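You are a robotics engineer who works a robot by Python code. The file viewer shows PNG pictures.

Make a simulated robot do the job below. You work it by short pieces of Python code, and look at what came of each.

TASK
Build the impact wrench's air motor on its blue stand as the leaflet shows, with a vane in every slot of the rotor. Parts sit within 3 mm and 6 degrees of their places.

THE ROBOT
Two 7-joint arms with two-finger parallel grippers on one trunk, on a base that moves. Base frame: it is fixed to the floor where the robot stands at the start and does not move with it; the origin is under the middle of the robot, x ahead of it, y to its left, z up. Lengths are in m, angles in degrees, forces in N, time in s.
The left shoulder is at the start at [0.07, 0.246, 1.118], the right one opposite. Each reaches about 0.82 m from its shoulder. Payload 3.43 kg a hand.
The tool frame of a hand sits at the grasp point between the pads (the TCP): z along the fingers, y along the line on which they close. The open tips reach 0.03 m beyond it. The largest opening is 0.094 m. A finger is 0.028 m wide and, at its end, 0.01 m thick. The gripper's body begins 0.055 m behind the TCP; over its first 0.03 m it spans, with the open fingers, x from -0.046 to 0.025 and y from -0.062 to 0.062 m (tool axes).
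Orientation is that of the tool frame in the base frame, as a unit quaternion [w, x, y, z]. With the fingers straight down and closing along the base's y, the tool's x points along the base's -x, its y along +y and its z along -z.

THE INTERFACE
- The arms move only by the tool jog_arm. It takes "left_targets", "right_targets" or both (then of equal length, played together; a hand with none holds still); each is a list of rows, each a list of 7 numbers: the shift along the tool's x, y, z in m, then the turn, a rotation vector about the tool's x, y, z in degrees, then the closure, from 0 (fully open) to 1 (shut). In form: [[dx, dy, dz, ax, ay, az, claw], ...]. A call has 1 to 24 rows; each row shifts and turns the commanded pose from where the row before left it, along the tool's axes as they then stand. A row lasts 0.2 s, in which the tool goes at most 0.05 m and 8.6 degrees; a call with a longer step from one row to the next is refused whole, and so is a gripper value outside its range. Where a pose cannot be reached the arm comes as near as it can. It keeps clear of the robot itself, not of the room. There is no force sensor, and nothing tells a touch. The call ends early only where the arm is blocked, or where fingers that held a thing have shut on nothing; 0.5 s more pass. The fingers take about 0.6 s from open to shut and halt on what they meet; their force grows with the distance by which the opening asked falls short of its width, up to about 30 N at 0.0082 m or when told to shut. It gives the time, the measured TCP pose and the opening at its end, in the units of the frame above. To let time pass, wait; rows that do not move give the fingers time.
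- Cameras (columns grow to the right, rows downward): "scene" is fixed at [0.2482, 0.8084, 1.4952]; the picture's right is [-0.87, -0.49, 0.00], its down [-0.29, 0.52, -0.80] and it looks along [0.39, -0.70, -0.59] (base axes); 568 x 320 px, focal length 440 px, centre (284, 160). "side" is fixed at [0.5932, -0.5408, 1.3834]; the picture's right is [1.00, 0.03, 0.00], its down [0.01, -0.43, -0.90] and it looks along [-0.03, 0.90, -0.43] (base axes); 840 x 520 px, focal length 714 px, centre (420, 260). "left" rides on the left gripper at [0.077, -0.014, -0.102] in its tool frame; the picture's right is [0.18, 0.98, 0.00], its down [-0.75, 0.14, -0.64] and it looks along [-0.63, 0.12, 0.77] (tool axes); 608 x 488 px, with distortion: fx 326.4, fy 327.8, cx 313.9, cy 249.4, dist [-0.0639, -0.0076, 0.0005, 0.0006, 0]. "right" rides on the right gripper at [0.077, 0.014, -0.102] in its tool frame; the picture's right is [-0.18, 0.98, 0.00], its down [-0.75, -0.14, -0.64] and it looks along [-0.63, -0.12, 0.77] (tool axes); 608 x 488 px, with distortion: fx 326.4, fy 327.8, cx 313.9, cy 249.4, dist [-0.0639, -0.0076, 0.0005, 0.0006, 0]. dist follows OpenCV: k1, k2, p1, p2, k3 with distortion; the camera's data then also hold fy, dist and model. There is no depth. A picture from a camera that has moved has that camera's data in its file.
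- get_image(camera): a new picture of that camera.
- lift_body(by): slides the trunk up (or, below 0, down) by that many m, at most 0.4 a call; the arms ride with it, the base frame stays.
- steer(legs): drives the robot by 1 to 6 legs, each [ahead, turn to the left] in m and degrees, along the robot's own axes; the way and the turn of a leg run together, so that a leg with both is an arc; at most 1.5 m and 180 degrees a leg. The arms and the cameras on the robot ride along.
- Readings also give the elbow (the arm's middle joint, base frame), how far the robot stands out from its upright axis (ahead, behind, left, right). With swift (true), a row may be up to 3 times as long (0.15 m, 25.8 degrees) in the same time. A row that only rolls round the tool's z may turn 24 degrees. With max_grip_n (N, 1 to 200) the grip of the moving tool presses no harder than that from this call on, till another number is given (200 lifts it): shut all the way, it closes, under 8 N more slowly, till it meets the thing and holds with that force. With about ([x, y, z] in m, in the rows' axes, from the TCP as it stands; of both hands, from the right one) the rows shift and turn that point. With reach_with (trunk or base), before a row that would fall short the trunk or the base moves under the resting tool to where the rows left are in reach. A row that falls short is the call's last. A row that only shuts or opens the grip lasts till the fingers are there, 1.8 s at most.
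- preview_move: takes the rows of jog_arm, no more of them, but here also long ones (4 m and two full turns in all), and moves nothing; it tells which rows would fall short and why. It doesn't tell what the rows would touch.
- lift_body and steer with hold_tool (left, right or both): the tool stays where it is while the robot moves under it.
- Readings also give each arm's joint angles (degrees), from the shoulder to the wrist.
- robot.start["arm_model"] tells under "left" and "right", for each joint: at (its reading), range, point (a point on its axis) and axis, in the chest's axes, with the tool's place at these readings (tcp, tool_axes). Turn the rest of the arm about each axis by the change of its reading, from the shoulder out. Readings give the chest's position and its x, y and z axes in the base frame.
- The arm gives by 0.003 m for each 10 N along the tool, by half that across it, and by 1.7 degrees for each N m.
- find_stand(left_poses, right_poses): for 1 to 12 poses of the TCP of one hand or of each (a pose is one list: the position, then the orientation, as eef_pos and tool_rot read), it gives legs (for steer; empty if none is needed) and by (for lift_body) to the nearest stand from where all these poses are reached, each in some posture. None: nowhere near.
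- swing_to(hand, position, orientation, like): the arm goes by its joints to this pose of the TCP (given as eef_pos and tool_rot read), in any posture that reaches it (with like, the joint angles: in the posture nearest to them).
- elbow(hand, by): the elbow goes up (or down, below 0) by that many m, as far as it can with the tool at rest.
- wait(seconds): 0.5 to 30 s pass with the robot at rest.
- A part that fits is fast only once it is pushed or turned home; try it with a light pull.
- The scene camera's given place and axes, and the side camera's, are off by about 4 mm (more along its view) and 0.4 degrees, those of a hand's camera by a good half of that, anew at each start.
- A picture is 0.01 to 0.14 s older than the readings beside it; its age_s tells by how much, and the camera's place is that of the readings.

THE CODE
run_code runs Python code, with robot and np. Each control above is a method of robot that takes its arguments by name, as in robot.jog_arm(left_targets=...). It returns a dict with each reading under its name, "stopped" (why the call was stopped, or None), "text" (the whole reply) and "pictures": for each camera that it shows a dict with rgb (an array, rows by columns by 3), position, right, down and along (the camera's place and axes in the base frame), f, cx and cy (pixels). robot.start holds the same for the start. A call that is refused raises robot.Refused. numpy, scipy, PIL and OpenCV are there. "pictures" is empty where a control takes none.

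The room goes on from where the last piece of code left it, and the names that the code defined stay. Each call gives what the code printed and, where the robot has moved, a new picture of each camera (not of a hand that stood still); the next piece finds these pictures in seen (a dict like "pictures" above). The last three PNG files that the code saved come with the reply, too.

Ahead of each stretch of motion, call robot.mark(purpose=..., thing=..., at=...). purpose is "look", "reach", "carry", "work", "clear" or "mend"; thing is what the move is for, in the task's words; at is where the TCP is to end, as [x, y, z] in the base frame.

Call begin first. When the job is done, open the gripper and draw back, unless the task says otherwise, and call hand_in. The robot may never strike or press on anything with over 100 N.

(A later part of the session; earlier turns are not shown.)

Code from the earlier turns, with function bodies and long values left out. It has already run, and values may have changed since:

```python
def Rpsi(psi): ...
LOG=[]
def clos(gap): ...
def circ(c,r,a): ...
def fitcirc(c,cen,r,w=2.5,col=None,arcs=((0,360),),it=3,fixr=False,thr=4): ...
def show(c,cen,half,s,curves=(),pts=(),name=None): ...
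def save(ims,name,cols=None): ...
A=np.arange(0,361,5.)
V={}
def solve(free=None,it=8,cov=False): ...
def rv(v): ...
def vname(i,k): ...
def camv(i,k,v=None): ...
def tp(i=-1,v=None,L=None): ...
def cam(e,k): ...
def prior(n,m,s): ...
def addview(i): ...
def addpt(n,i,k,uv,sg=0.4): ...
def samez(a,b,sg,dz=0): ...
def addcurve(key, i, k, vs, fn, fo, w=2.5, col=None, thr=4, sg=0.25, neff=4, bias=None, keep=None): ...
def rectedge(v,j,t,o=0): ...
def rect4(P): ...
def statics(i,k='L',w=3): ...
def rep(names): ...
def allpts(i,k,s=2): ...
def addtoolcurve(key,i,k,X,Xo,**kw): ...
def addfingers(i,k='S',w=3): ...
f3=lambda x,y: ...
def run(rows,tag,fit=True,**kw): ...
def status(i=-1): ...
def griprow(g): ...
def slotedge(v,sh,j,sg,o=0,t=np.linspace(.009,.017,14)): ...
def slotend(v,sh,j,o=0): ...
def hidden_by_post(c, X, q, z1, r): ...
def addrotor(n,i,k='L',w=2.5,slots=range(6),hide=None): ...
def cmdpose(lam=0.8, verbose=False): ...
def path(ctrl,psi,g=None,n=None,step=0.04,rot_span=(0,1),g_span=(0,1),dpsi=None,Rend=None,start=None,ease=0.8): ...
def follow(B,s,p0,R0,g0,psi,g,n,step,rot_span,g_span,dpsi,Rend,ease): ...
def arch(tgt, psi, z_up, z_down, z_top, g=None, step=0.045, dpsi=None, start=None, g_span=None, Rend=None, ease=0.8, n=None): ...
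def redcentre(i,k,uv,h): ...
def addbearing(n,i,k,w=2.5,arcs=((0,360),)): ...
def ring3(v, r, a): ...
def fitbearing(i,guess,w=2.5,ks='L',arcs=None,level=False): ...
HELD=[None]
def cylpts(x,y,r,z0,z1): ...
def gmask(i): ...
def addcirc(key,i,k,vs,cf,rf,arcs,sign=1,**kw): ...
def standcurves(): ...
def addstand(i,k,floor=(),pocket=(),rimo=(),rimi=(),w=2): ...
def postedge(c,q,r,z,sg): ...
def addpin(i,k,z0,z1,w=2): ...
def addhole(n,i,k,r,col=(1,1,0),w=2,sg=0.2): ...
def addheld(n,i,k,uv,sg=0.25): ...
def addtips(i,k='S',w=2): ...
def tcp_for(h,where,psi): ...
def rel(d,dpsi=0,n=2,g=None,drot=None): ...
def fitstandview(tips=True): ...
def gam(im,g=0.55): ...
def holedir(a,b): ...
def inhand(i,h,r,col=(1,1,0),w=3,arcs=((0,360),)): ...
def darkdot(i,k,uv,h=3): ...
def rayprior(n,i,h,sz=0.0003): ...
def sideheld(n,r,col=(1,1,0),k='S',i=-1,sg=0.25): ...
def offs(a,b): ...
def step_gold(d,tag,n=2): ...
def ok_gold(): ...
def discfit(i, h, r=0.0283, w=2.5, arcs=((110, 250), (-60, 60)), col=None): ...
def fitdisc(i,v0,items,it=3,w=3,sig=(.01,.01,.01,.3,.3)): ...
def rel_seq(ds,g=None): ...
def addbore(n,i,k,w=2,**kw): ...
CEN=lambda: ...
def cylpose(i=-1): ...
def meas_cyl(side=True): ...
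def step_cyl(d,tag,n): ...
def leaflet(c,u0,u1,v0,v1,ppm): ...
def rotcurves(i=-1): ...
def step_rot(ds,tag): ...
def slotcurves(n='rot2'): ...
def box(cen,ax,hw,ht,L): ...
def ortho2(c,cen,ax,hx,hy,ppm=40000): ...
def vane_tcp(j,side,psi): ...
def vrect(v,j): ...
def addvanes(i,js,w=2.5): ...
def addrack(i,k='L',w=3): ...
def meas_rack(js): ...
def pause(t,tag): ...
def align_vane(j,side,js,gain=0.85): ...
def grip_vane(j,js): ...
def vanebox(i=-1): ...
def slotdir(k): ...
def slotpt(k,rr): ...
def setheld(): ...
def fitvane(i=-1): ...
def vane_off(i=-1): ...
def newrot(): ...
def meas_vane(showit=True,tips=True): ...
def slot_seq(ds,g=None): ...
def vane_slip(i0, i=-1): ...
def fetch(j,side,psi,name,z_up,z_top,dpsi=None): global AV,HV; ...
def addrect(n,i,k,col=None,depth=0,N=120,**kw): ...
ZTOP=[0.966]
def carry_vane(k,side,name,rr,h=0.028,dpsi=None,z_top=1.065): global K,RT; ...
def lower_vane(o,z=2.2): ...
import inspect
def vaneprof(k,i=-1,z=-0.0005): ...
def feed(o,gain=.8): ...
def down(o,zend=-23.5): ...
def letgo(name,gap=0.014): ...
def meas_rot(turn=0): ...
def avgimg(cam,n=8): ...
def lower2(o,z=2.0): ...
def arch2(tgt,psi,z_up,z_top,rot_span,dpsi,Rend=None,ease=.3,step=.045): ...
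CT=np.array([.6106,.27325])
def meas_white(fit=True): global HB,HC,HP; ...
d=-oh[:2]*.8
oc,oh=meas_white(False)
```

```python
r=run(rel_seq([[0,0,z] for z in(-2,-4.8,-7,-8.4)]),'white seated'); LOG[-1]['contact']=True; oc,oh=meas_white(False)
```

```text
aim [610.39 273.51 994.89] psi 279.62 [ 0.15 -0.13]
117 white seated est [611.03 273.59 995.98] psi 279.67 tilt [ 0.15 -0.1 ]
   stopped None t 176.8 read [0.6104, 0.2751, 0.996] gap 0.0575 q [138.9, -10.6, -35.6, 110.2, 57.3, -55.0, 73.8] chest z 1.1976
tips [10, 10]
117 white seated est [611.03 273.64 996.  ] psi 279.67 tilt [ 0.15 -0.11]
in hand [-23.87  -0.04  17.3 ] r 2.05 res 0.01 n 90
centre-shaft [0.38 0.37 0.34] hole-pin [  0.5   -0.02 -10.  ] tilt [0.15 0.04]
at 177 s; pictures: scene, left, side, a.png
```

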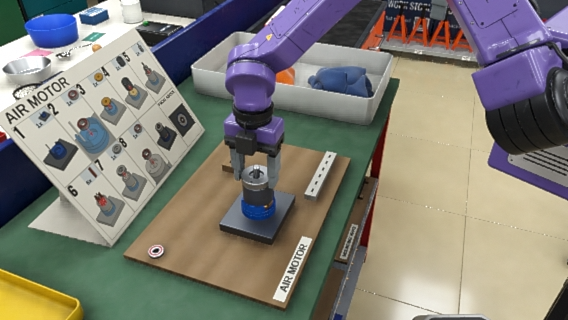

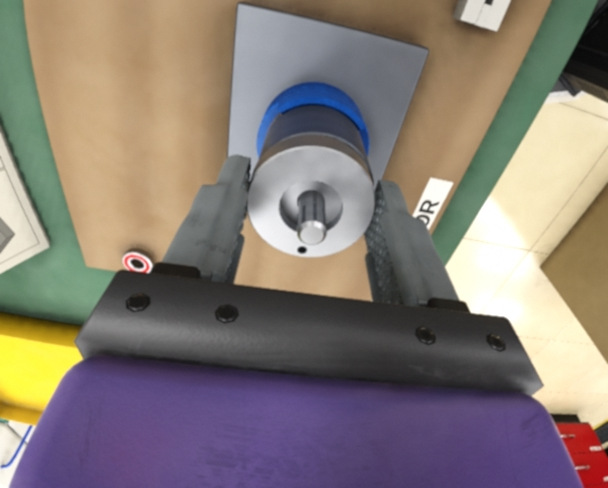

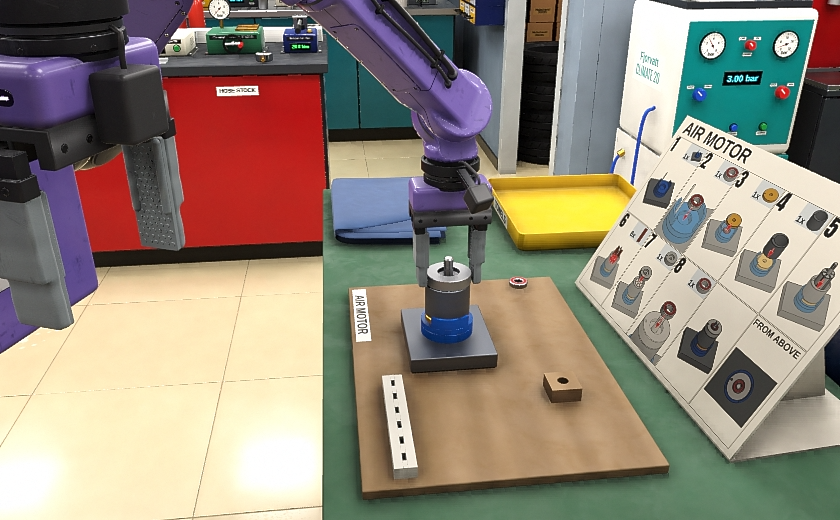

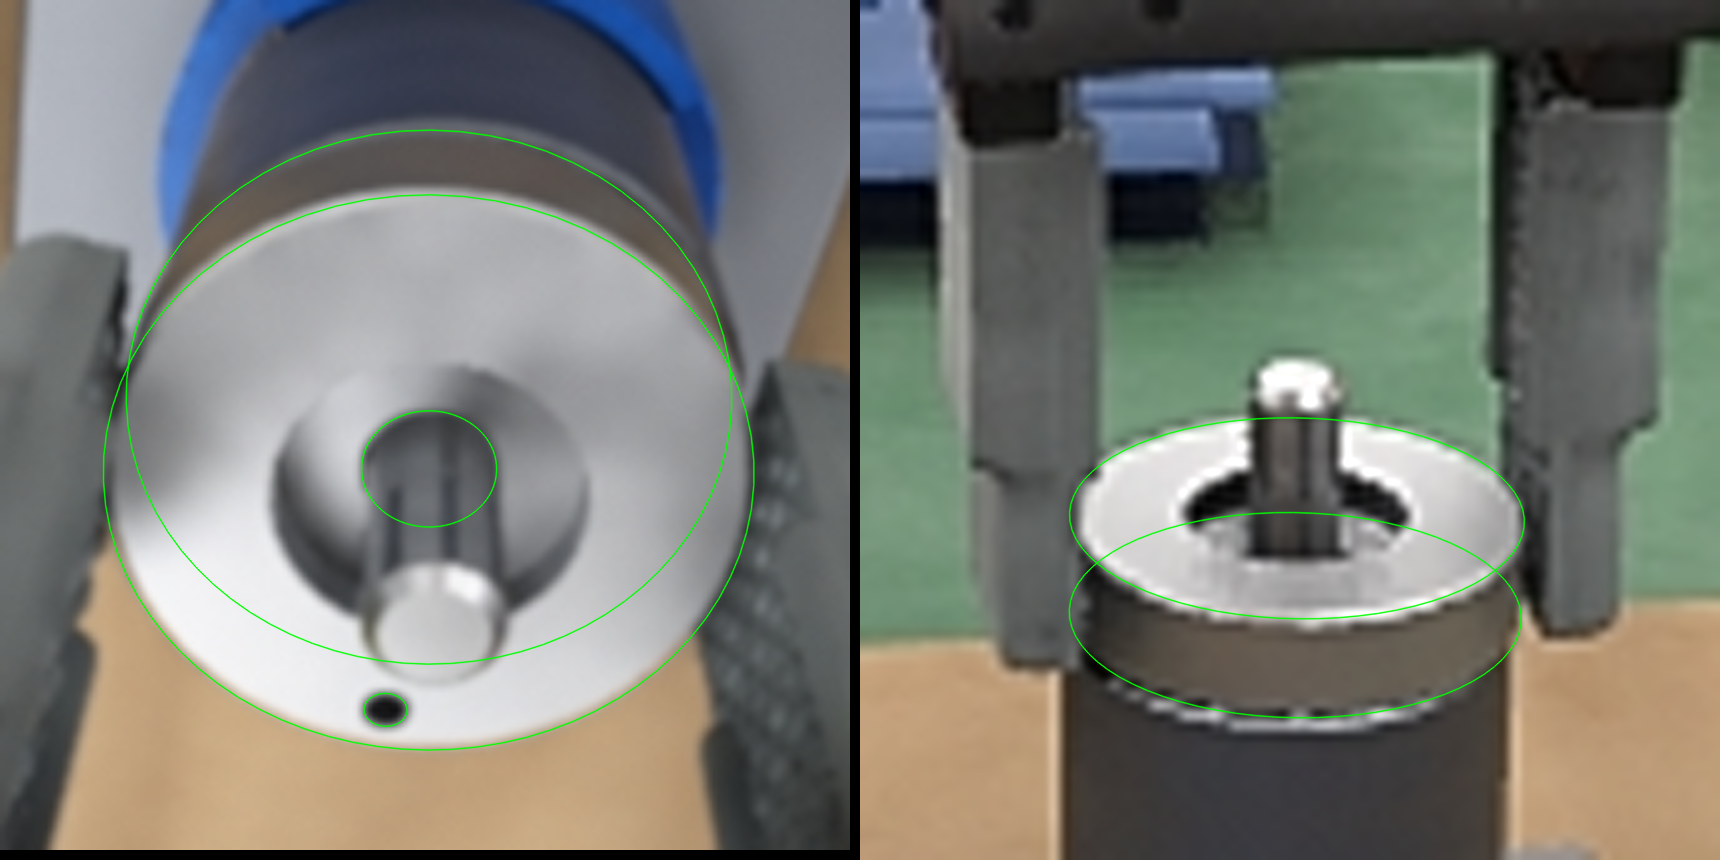

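```python
robot.mark(purpose="clear",thing="front plate",at=[float(x) for x in tp()[0]])
r=run(griprow(clos(0.072)),'white released'); oc,oh=meas_white(False); HELD[0]=None; ZTOP[0]=0.979
cs=camv(-1,'C'); print(cs.atz(np.array([[110,245.],[205,131.]]),0.861))
def tri(u1,u2):
    a,b=camv(-1,'C'),camv(-1,'S'); d1=a.ray(np.array([u1],float))[0]; d2=b.ray(np.array([u2],float))[0]; s=np.linalg.lstsq(np.c_[d1,-d2],b.t-a.t,rcond=None)[0]; return a.t+s[0]*d1,b.t+s[1]*d2
print(tri([110,245],[577,286]),tri([135,28],[840,160]))
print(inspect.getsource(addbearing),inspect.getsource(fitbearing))
print(V['brgA'])
for i in (111,112,76,110,114): print(addbearing('brgA',i,'L',2.5))
solve(['brgA']); print(V['brgA'])
for i in (7,8,9): print(i,tp(i)[0],LOG[i]['r']['left_finger_gap'],LOG[i]['rows'][:3])
for ps in (279,250,220):
    rows=arch([*V['brgA'][:2],.9035],ps,1.03,0.95,1.045,g=clos(0.042),step=0.045,ease=1); print(ps,len(rows),robot.preview_move(left_targets=rows)['text'])
```

```text
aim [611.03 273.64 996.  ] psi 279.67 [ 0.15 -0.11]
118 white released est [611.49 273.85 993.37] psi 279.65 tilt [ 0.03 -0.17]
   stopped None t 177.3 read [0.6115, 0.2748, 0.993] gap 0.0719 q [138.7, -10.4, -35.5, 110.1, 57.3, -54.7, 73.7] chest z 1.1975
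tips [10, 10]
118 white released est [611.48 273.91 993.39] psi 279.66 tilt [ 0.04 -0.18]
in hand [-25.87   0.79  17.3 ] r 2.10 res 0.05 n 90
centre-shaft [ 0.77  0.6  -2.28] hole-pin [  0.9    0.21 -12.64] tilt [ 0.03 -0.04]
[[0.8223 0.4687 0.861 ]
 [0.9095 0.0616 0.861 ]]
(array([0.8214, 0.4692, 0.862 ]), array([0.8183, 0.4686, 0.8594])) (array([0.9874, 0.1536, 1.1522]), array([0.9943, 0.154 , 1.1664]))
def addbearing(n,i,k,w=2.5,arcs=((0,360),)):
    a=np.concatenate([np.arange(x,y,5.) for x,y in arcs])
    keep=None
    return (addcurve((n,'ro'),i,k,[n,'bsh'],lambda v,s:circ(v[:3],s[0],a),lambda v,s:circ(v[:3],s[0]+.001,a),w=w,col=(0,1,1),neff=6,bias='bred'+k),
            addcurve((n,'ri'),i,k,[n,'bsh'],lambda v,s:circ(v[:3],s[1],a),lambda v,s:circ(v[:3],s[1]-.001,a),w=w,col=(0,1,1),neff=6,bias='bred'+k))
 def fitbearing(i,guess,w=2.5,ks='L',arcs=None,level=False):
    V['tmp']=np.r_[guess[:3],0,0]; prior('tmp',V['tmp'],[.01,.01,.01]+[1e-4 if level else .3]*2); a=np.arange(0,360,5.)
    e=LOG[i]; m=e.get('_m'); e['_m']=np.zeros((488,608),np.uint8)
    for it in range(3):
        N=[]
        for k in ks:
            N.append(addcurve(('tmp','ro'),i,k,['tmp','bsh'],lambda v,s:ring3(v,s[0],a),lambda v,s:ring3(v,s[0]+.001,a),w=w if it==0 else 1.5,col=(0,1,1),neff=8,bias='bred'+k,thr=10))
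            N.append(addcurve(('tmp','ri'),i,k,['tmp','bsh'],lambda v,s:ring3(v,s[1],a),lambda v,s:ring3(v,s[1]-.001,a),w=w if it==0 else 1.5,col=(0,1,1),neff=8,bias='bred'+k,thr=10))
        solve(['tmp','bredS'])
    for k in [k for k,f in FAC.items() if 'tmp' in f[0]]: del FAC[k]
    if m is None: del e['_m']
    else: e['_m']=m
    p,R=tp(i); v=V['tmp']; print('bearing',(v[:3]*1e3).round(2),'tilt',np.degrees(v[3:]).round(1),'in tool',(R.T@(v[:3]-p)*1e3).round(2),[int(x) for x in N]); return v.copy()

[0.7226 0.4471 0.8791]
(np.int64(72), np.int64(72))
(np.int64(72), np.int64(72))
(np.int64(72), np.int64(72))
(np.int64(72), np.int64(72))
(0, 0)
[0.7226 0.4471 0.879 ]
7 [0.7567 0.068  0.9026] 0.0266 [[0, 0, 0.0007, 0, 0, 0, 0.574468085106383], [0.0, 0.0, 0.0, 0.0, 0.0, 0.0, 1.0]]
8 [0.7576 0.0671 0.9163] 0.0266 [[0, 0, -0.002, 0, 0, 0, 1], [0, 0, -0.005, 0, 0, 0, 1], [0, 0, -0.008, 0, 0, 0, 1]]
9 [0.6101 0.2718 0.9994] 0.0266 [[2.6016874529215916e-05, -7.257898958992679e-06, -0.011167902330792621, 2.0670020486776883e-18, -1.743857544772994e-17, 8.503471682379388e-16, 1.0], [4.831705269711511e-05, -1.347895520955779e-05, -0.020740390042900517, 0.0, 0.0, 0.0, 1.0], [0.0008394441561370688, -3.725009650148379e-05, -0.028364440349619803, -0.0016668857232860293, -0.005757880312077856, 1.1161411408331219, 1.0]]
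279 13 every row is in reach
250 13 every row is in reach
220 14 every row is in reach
at 177 s; pictures: scene, left, side, a.png
```

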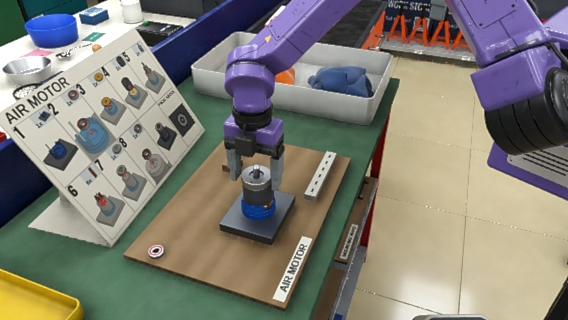

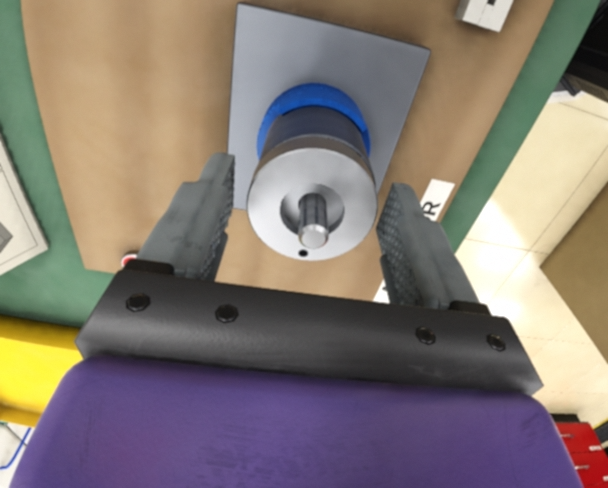

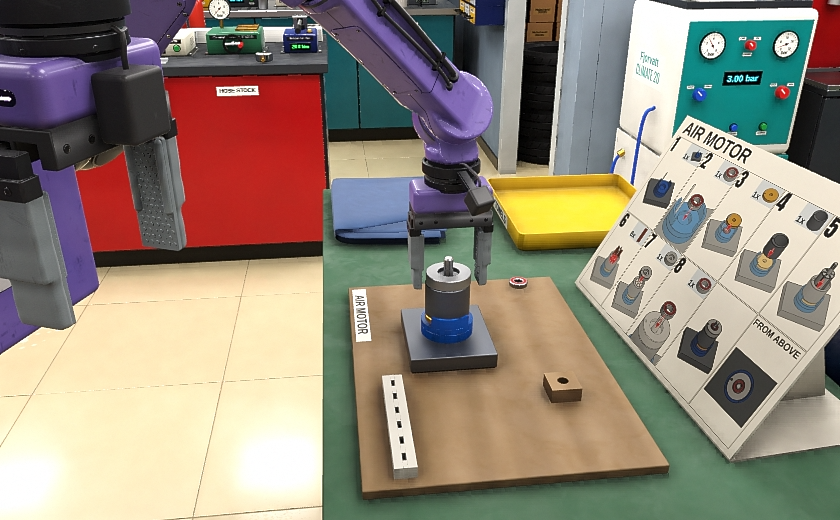

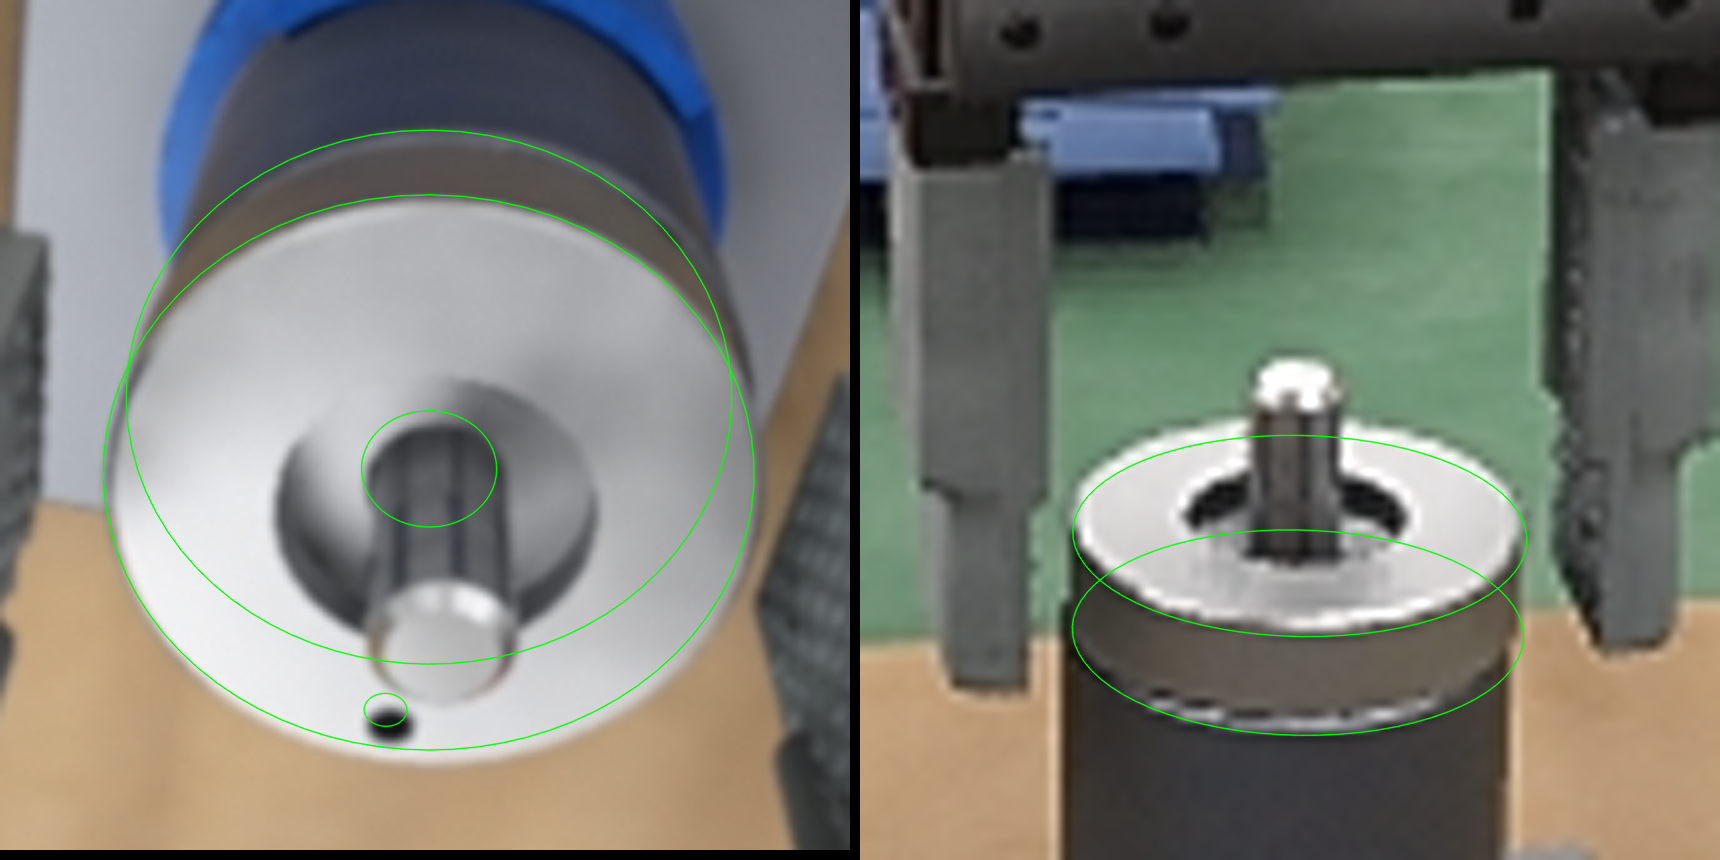

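```python
tgt=np.array([*V['brgA'][:2],.9045]); robot.mark(purpose="reach",thing="second bearing",at=[float(x) for x in tgt-[0,0,.002]])
rows=arch(tgt,275,1.016,0.95,1.032,g=clos(0.040),step=0.045,ease=1)
r=run(rows,'at brgA'); n=vname(-1,'L')
def meas_brg():
    n=vname(-1,'L')
    for w in(4,2): addbearing('brgA',-1,'L',w); addtips(-1); solve([n])
    status(); p,R=tp(); h=R.T@(V['brgA']-p); print('bearing in tool',(h*1e3).round(2))
    cs=[circ(V['brgA'],.0135,A)]
    save([show(camv(-1,'L'),V['brgA'],55,8,cs),show(camv(-1,'S'),V['brgA'],29,15,cs)],'a.png',2); return h
h=meas_brg()
```

```text
aim [722.69 446.91 904.11] psi 275.05 [-0.01 -0.03]
119 at brgA est [721.2  449.94 905.95] psi 275.23 tilt [ 0.25 -0.1 ]
   stopped None t 180.2 read [0.7213, 0.4503, 0.9061] gap 0.0403 q [108.6, 23.2, -38.4, 58.2, 54.1, -66.9, 72.8] chest z 1.198
119 at brgA est [721.04 449.46 906.58] psi 275.23 tilt [ 0.25 -0.12]
bearing in tool [ 2.43 -1.19 27.55]
at 180 s; pictures: scene, left, side, a.png
```

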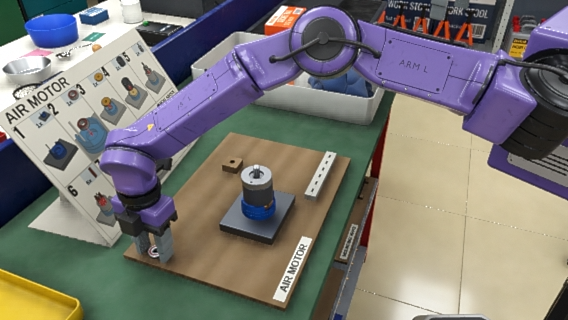

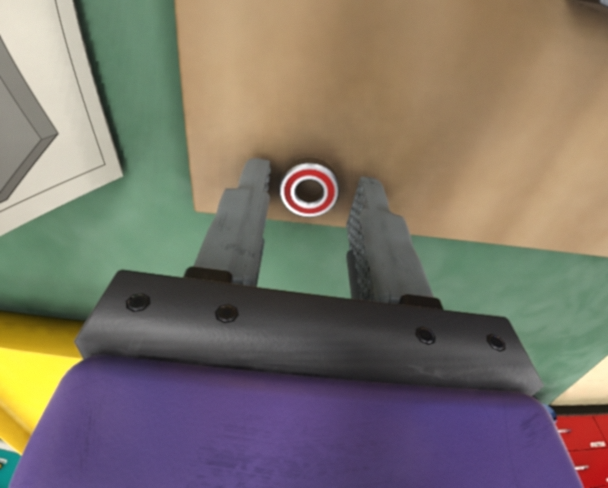

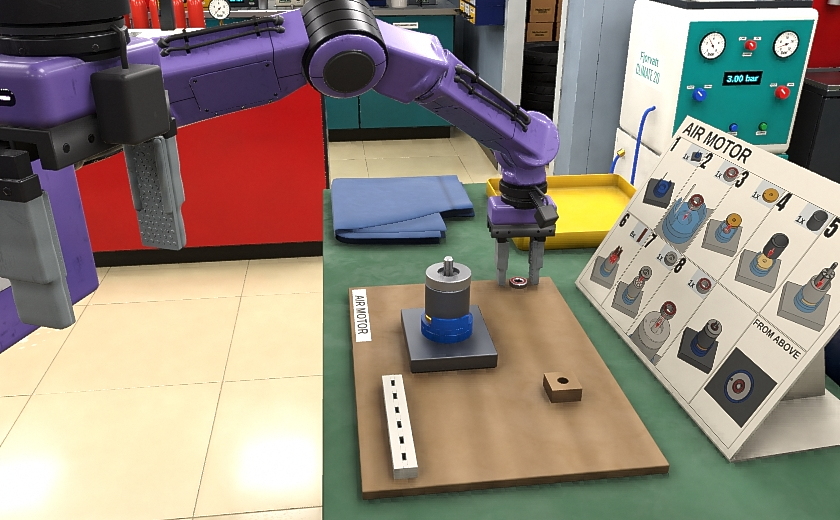

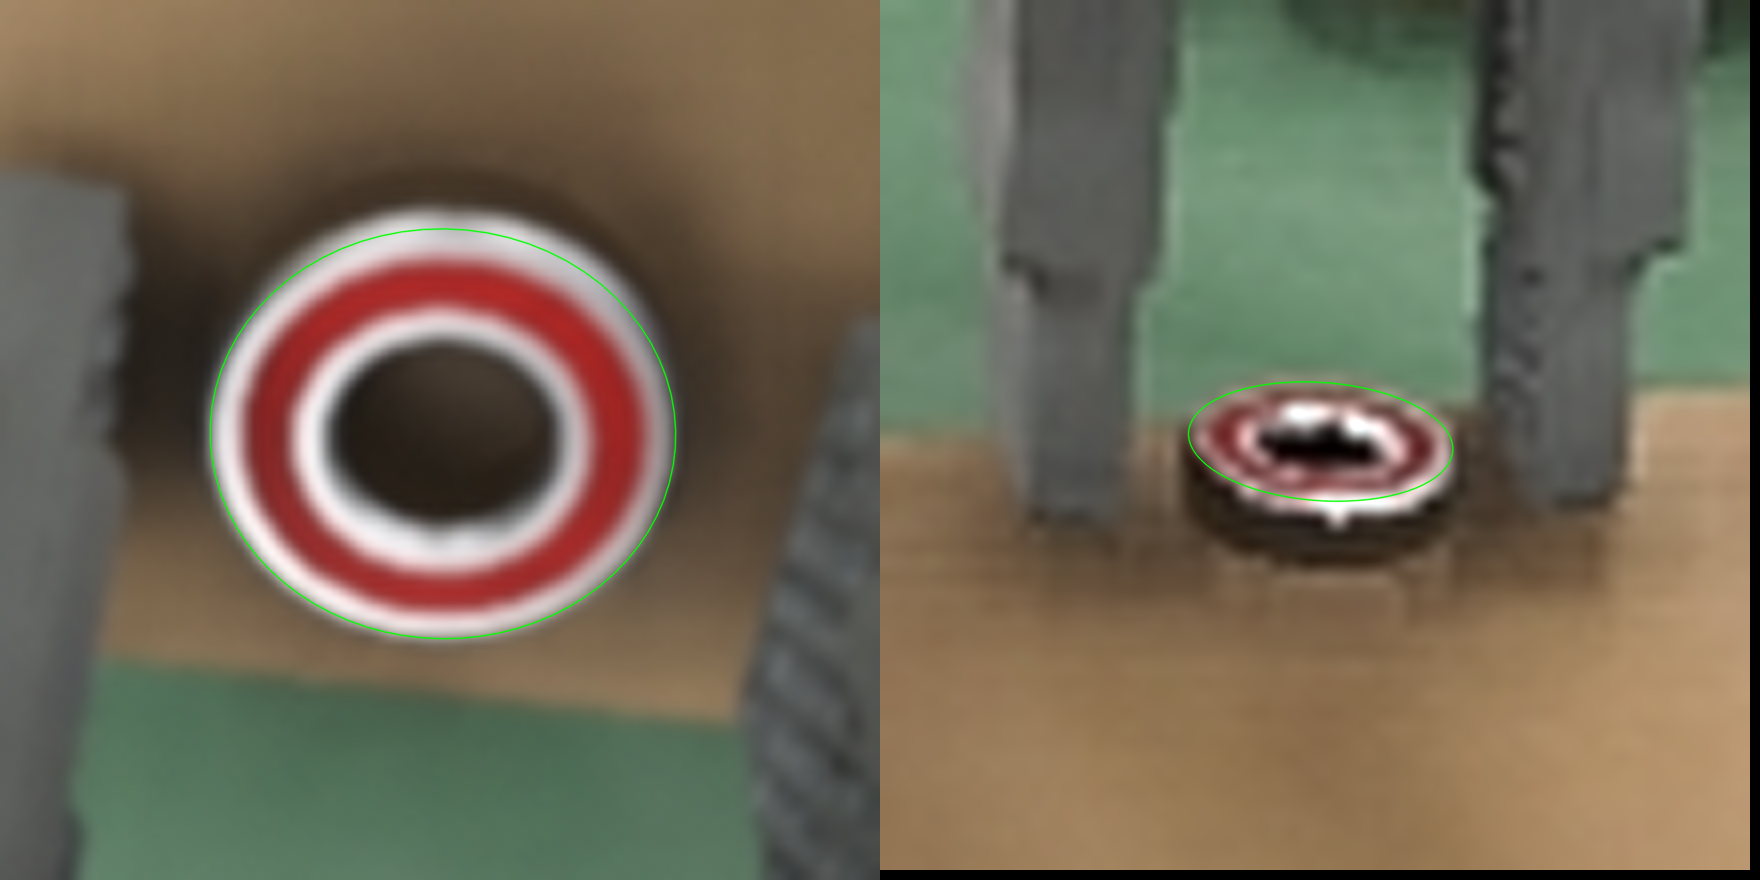

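```python
d=(h-[0,0,.0233])*[.85,.85,1]
r=run([[*map(float,d*.6),0,0,0,clos(0.040)],[*map(float,d*.4),0,0,0,clos(0.035)]],'down at brgA'); h=meas_brg()
if h[2]<0.0241 and abs(h[0])<.002 and abs(h[1])<.002:
    r=run(griprow(1),'grip brgA',max_grip_n=10); addtips(-1); solve([vname(-1,'L')]); v=fitbearing(-1,V['brgA'],3,'L')
```

```text
aim [722.26 447.49 902.34] psi 275.23 [ 0.25 -0.12]
120 down at brgA est [721.44 447.27 901.64] psi 274.76 tilt [0.25 0.09]
   stopped None t 180.9 read [0.7208, 0.4481, 0.9025] gap 0.0352 q [108.1, 23.0, -38.0, 58.2, 54.0, -66.3, 72.3] chest z 1.198
120 down at brgA est [721.3  446.74 902.22] psi 274.75 tilt [0.23 0.09]
bearing in tool [-0.22 -1.2  23.18]
aim [721.3  446.74 902.22] psi 274.75 [0.23 0.09]
121 grip brgA est [720.83 446.12 901.69] psi 274.99 tilt [0.11 0.04]
   stopped None t 182.1 read [0.7212, 0.4468, 0.9024] gap 0.027 q [108.2, 22.8, -38.0, 58.5, 53.9, -66.3, 72.6] chest z 1.198
bearing [720.86 447.09 878.66] tilt [ 0.  -0.1] in tool [-0.92 -0.05 22.99] [66, 72]
at 182 s; pictures: scene, left, side, a.png
```

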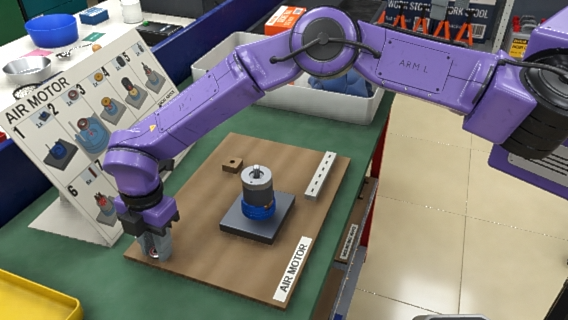

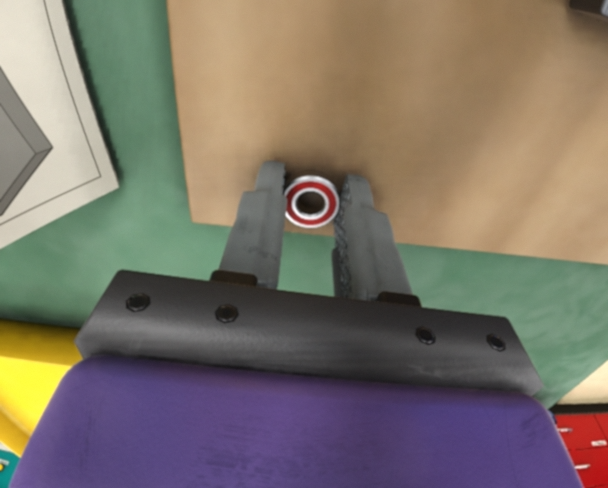

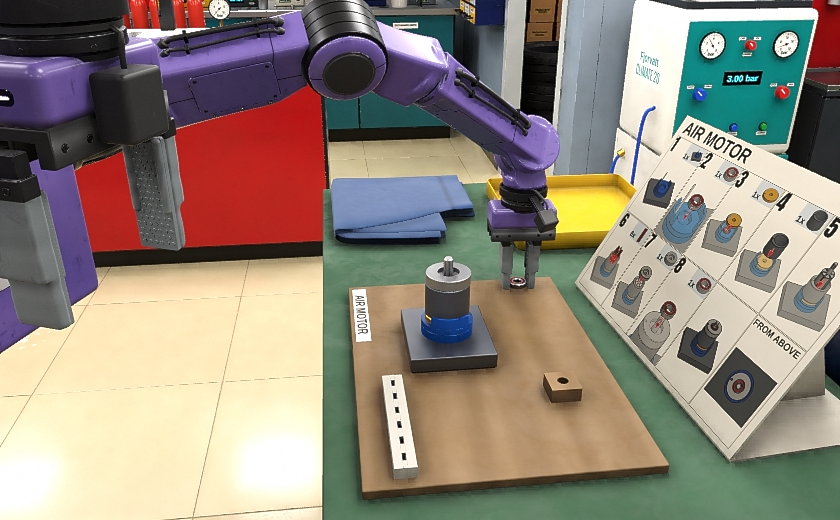

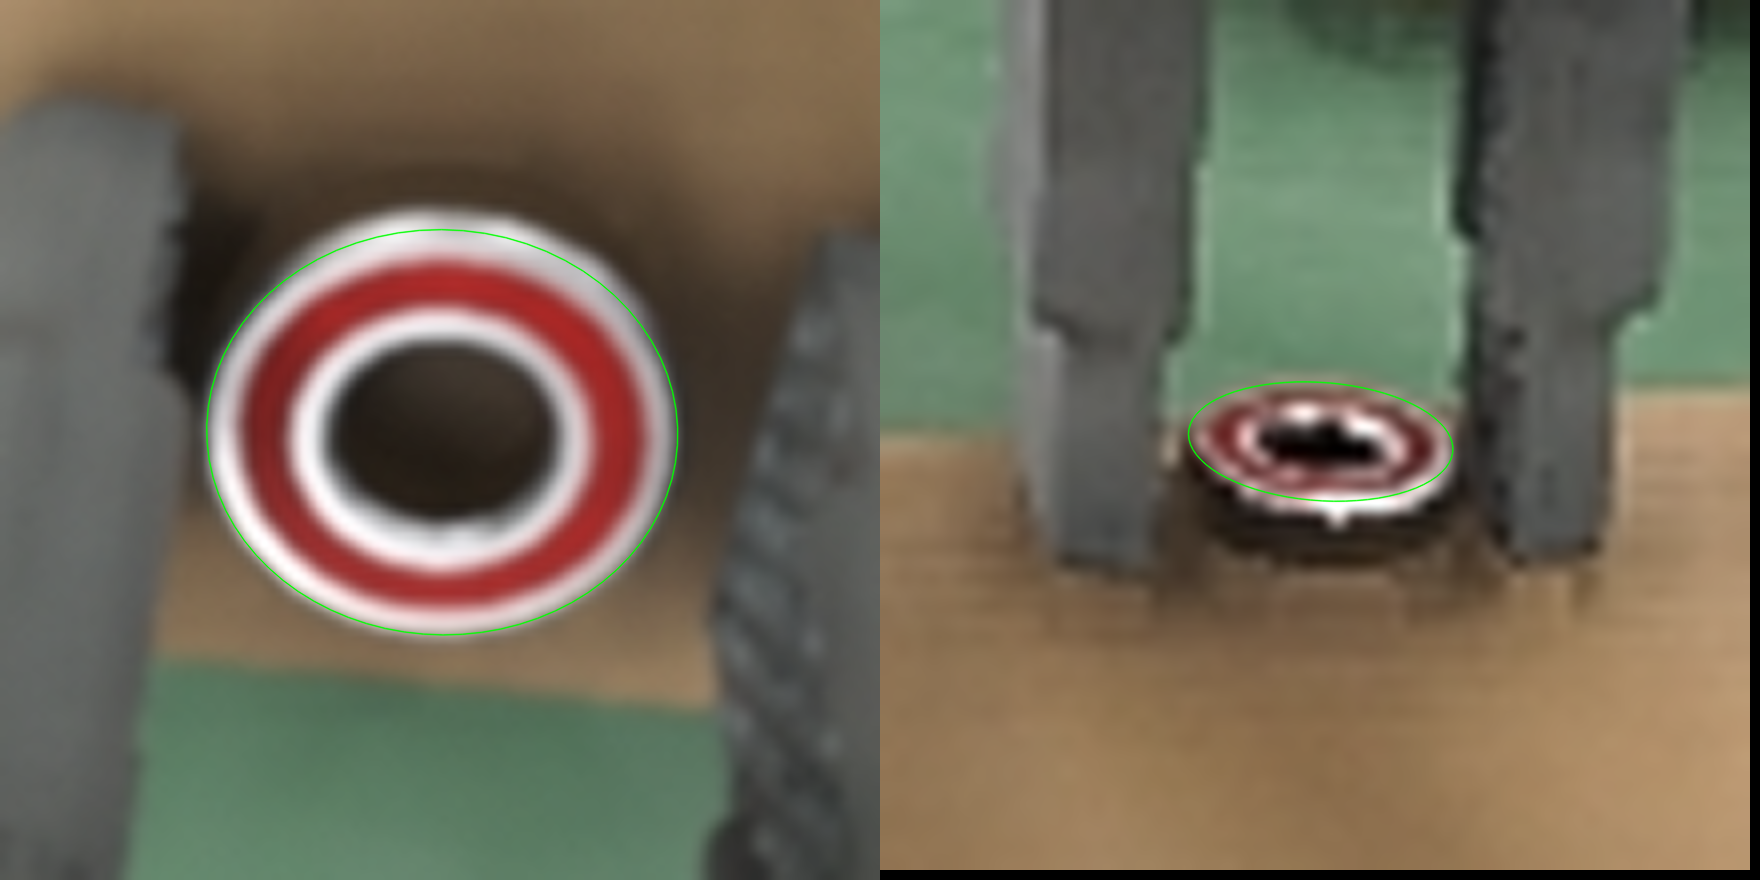

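```python
p,R=tp(); HBr=R.T@(v[:3]-p); HELD[0]=cylpts(HBr[0],HBr[1],.0145,.022,.031)
tgt=np.array([.6109,.2733,1.005])-Rpsi(279)@(HBr+[0,0,.0077]); robot.mark(purpose="carry",thing="second bearing",at=[float(x) for x in tgt-[0,0,.026]])
rows=arch(tgt,279,0.96,1.036,1.056,step=0.035,ease=1); print(len(rows),np.round(rows,4)[:3])
r=run(rows,'brgA over shaft')
def meas_b2():
    global HBr
    n=vname(-1,'L'); addtips(-1); solve([n]); status(); p,R=tp()
    v=fitbearing(-1,p+R@HBr,3,'L'); b=p+R@(HBr+[0,0,.0077]); print('bottom',(b*1e3).round(2))
    cs=[circ(p+R@HBr,.0135,A),circ(b,.0135,A)]
    save([show(camv(-1,'L'),b,70,6,cs),show(camv(-1,'S'),[*CT,.993],29,15,cs)],'a.png',2); return b
b=meas_b2()
for i,ks in((118,'LS'),(121,'S'),(-1,'S')):
    for k in ks:
        cen,rr,res,E=fitcirc(camv(i,k),[.611,.2735,.9782],.0142,w=2,col=(1,1,1),arcs=((-20,60),(130,200))); print(i,k,'pocket',(cen*1e3).round(2),round(rr*1e3,2),round(res,2),len(E))
```

```text
15 [[-0.     -0.     -0.0044  0.     -0.     -0.      1.    ]
 [-0.     -0.     -0.0124  0.      0.      0.      1.    ]
 [-0.     -0.     -0.0191  0.      0.      0.      1.    ]]
aim [ 609.75  272.23 1035.7 ] psi 279.01 [-0.02  0.03]
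122 brgA over shaft est [ 612.32  272.11 1035.64] psi 279.12 tilt [ 0.03 -0.1 ]
   stopped None t 185.6 read [0.6121, 0.2724, 1.0357] gap 0.0268 q [144.6, -11.1, -35.7, 109.8, 52.8, -59.8, 79.2] chest z 1.1964
122 brgA over shaft est [ 612.31  272.06 1035.61] psi 279.12 tilt [ 0.03 -0.09]
bearing [ 612.22  272.91 1012.6 ] tilt [-0.1  0.1] in tool [-0.88 -0.04 23.  ] [57, 72]
bottom [ 612.23  272.93 1004.92]
118 L pocket [610.98 273.63 978.2 ] 14.22 0.05 35
118 S pocket [611.09 274.26 978.2 ] 13.88 0.12 38
121 S pocket [611.11 274.38 978.2 ] 13.91 0.14 38
-1 S pocket [611.12 274.25 978.2 ] 13.9 0.13 38
at 186 s; pictures: scene, left, side, a.png
```

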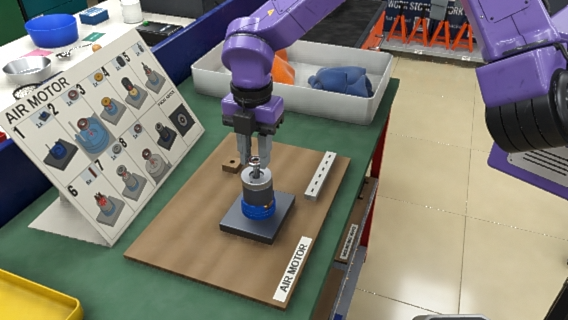

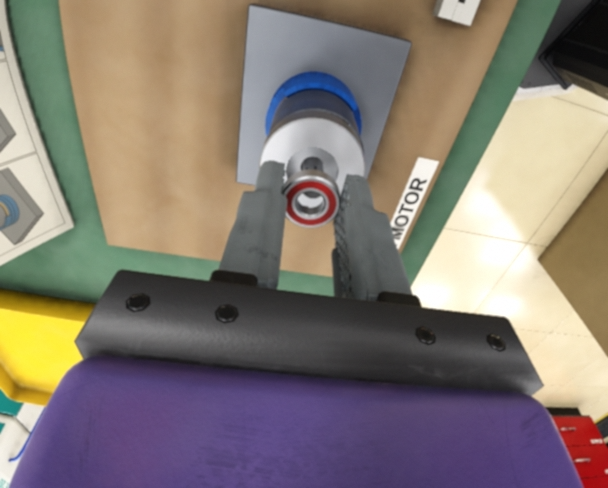

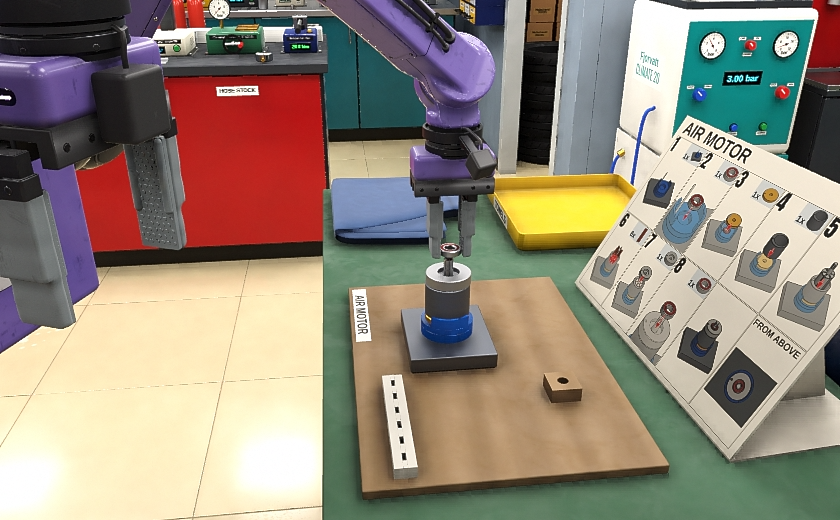

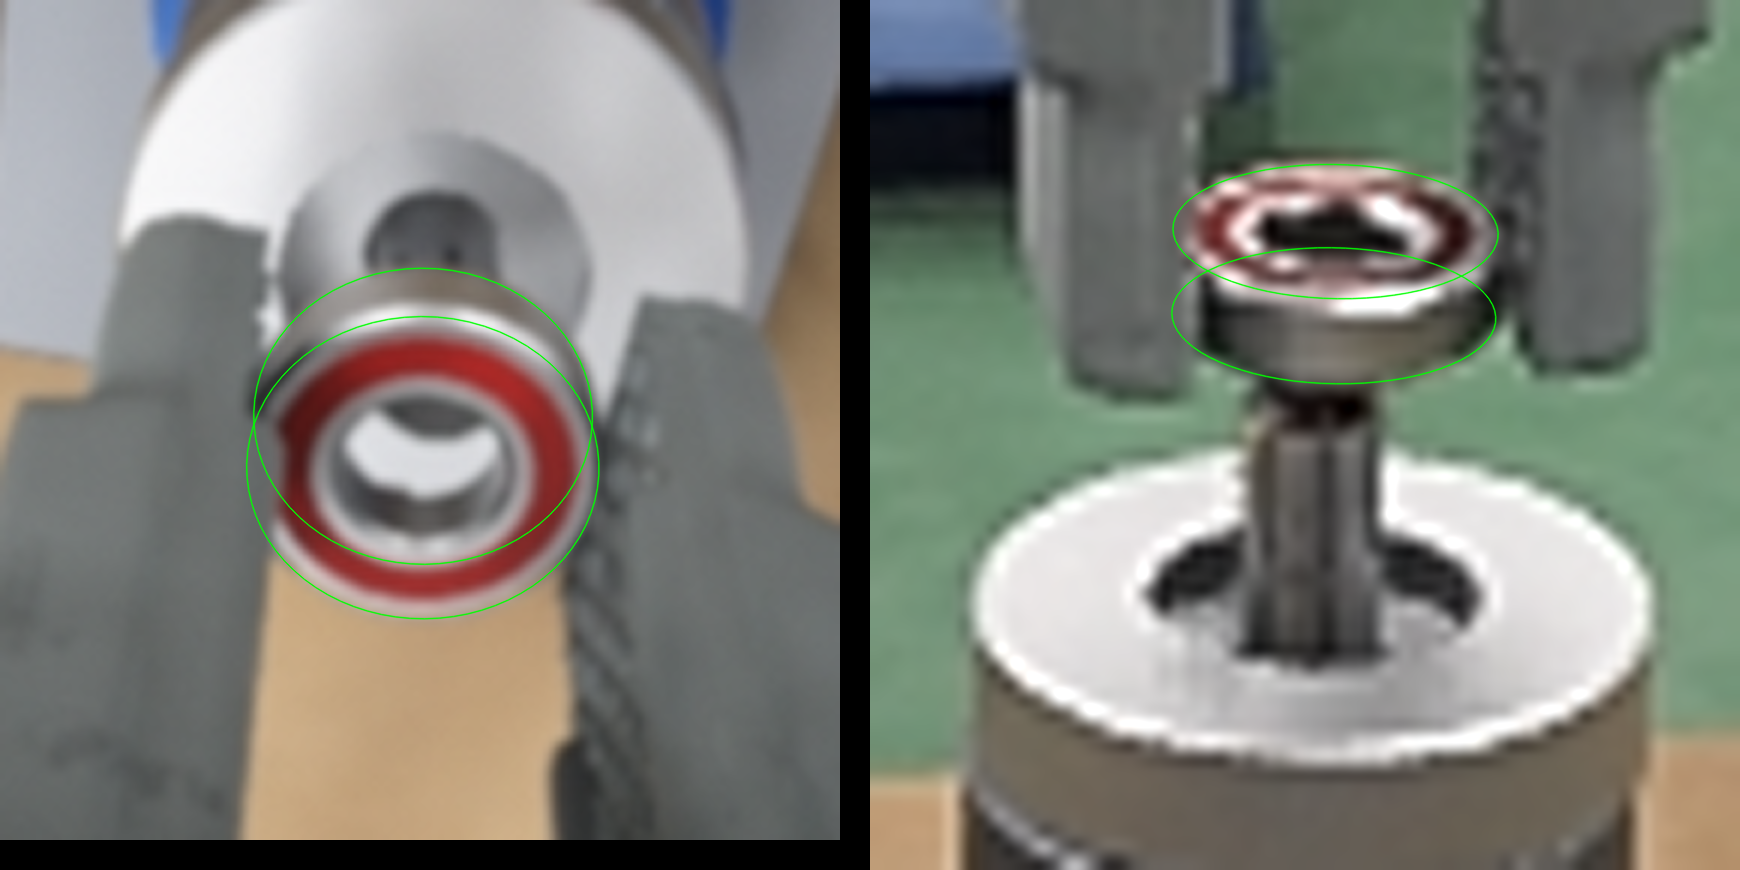

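```python
d=(np.array([.6109,.2734])-b[:2])*1e3*.8
r=run(rel_seq([[*d,z] for z in(-2.5,-5.5,-8,-10.5)]),'brgA on shaft'); LOG[-1]['contact']=True; b=meas_b2()
```

```text
aim [ 611.25  272.43 1025.1 ] psi 279.12 [ 0.03 -0.09]
123 brgA on shaft est [ 611.4   272.43 1024.87] psi 279.11 tilt [-0.01 -0.13]
   stopped None t 186.7 read [0.6125, 0.2746, 1.0247] gap 0.0268 q [143.5, -10.4, -35.2, 110.0, 52.9, -58.0, 78.0] chest z 1.1964
123 brgA on shaft est [ 611.41  272.45 1024.88] psi 279.11 tilt [-0.01 -0.14]
bearing [ 611.28  273.32 1001.8 ] tilt [-0.1  0.1] in tool [-0.93 -0.02 23.08] [58, 72]
bottom [611.3  273.29 994.19]
at 187 s; pictures: scene, left, side, a.png
```

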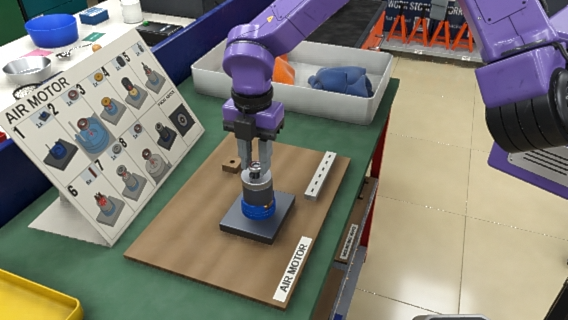

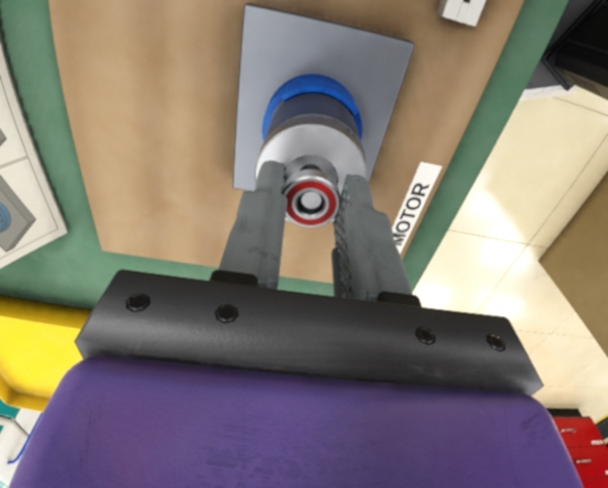

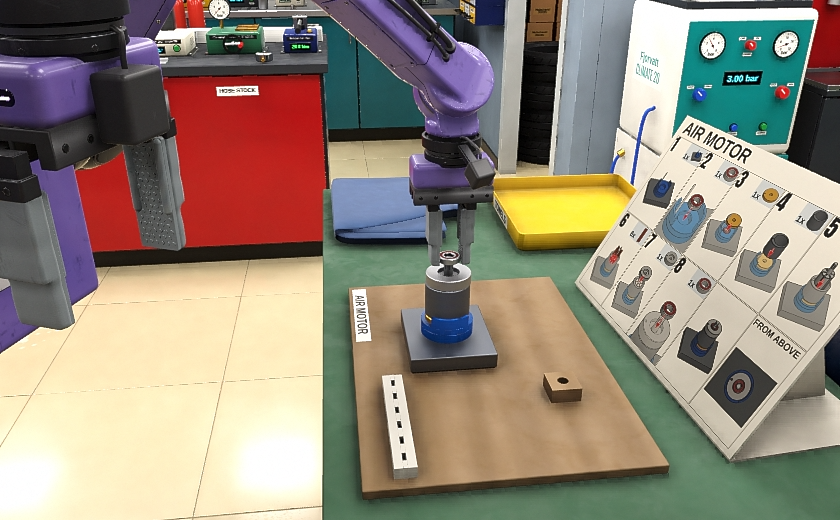

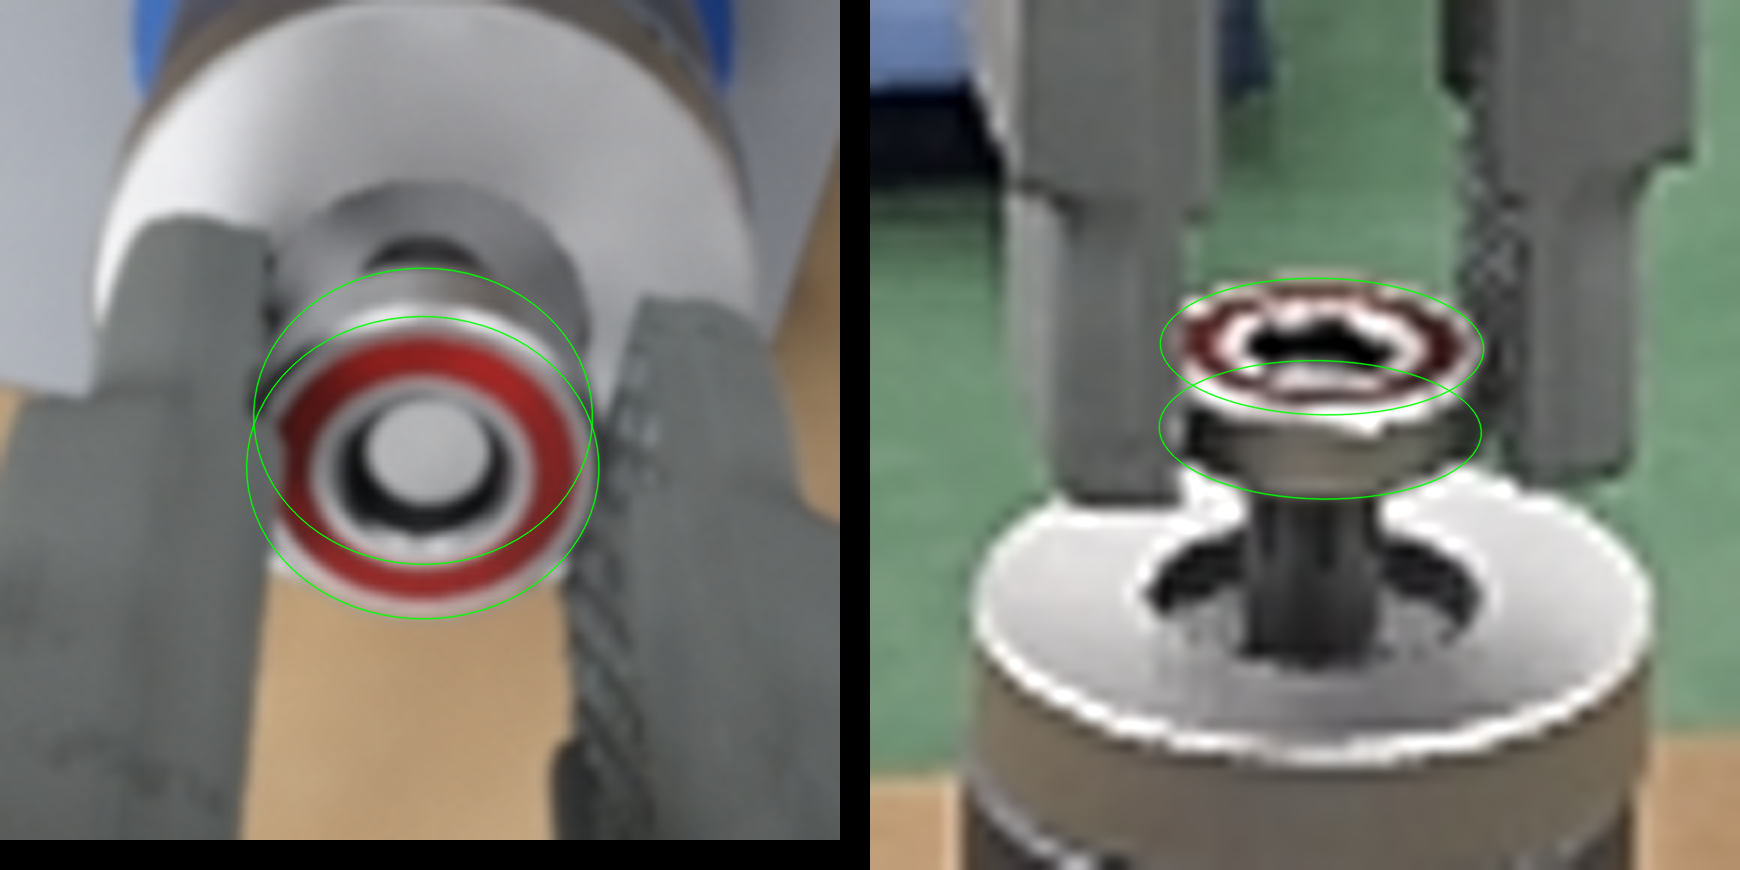

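```python
r=run(rel_seq([[-.25,.2,z] for z in(-3,-8.5,-13.5,-16.3)]),'brgA at pocket'); LOG[-1]['contact']=True; b=meas_b2()
```

```text
aim [ 611.15  272.62 1008.58] psi 279.11 [-0.01 -0.14]
124 brgA at pocket est [ 611.11  271.69 1009.73] psi 279.13 tilt [ 0.08 -0.08]
   stopped None t 187.7 read [0.6116, 0.2721, 1.0097] gap 0.0268 q [142.0, -9.6, -34.4, 110.4, 53.1, -55.3, 76.6] chest z 1.1964
124 brgA at pocket est [ 611.1   271.64 1009.7 ] psi 279.12 tilt [ 0.08 -0.06]
bearing [611.   272.6  986.66] tilt [0.5 0.4] in tool [-1.   -0.02 23.04] [41, 55]
bottom [611.05 272.52 979.01]
at 188 s; pictures: scene, left, side, a.png
```

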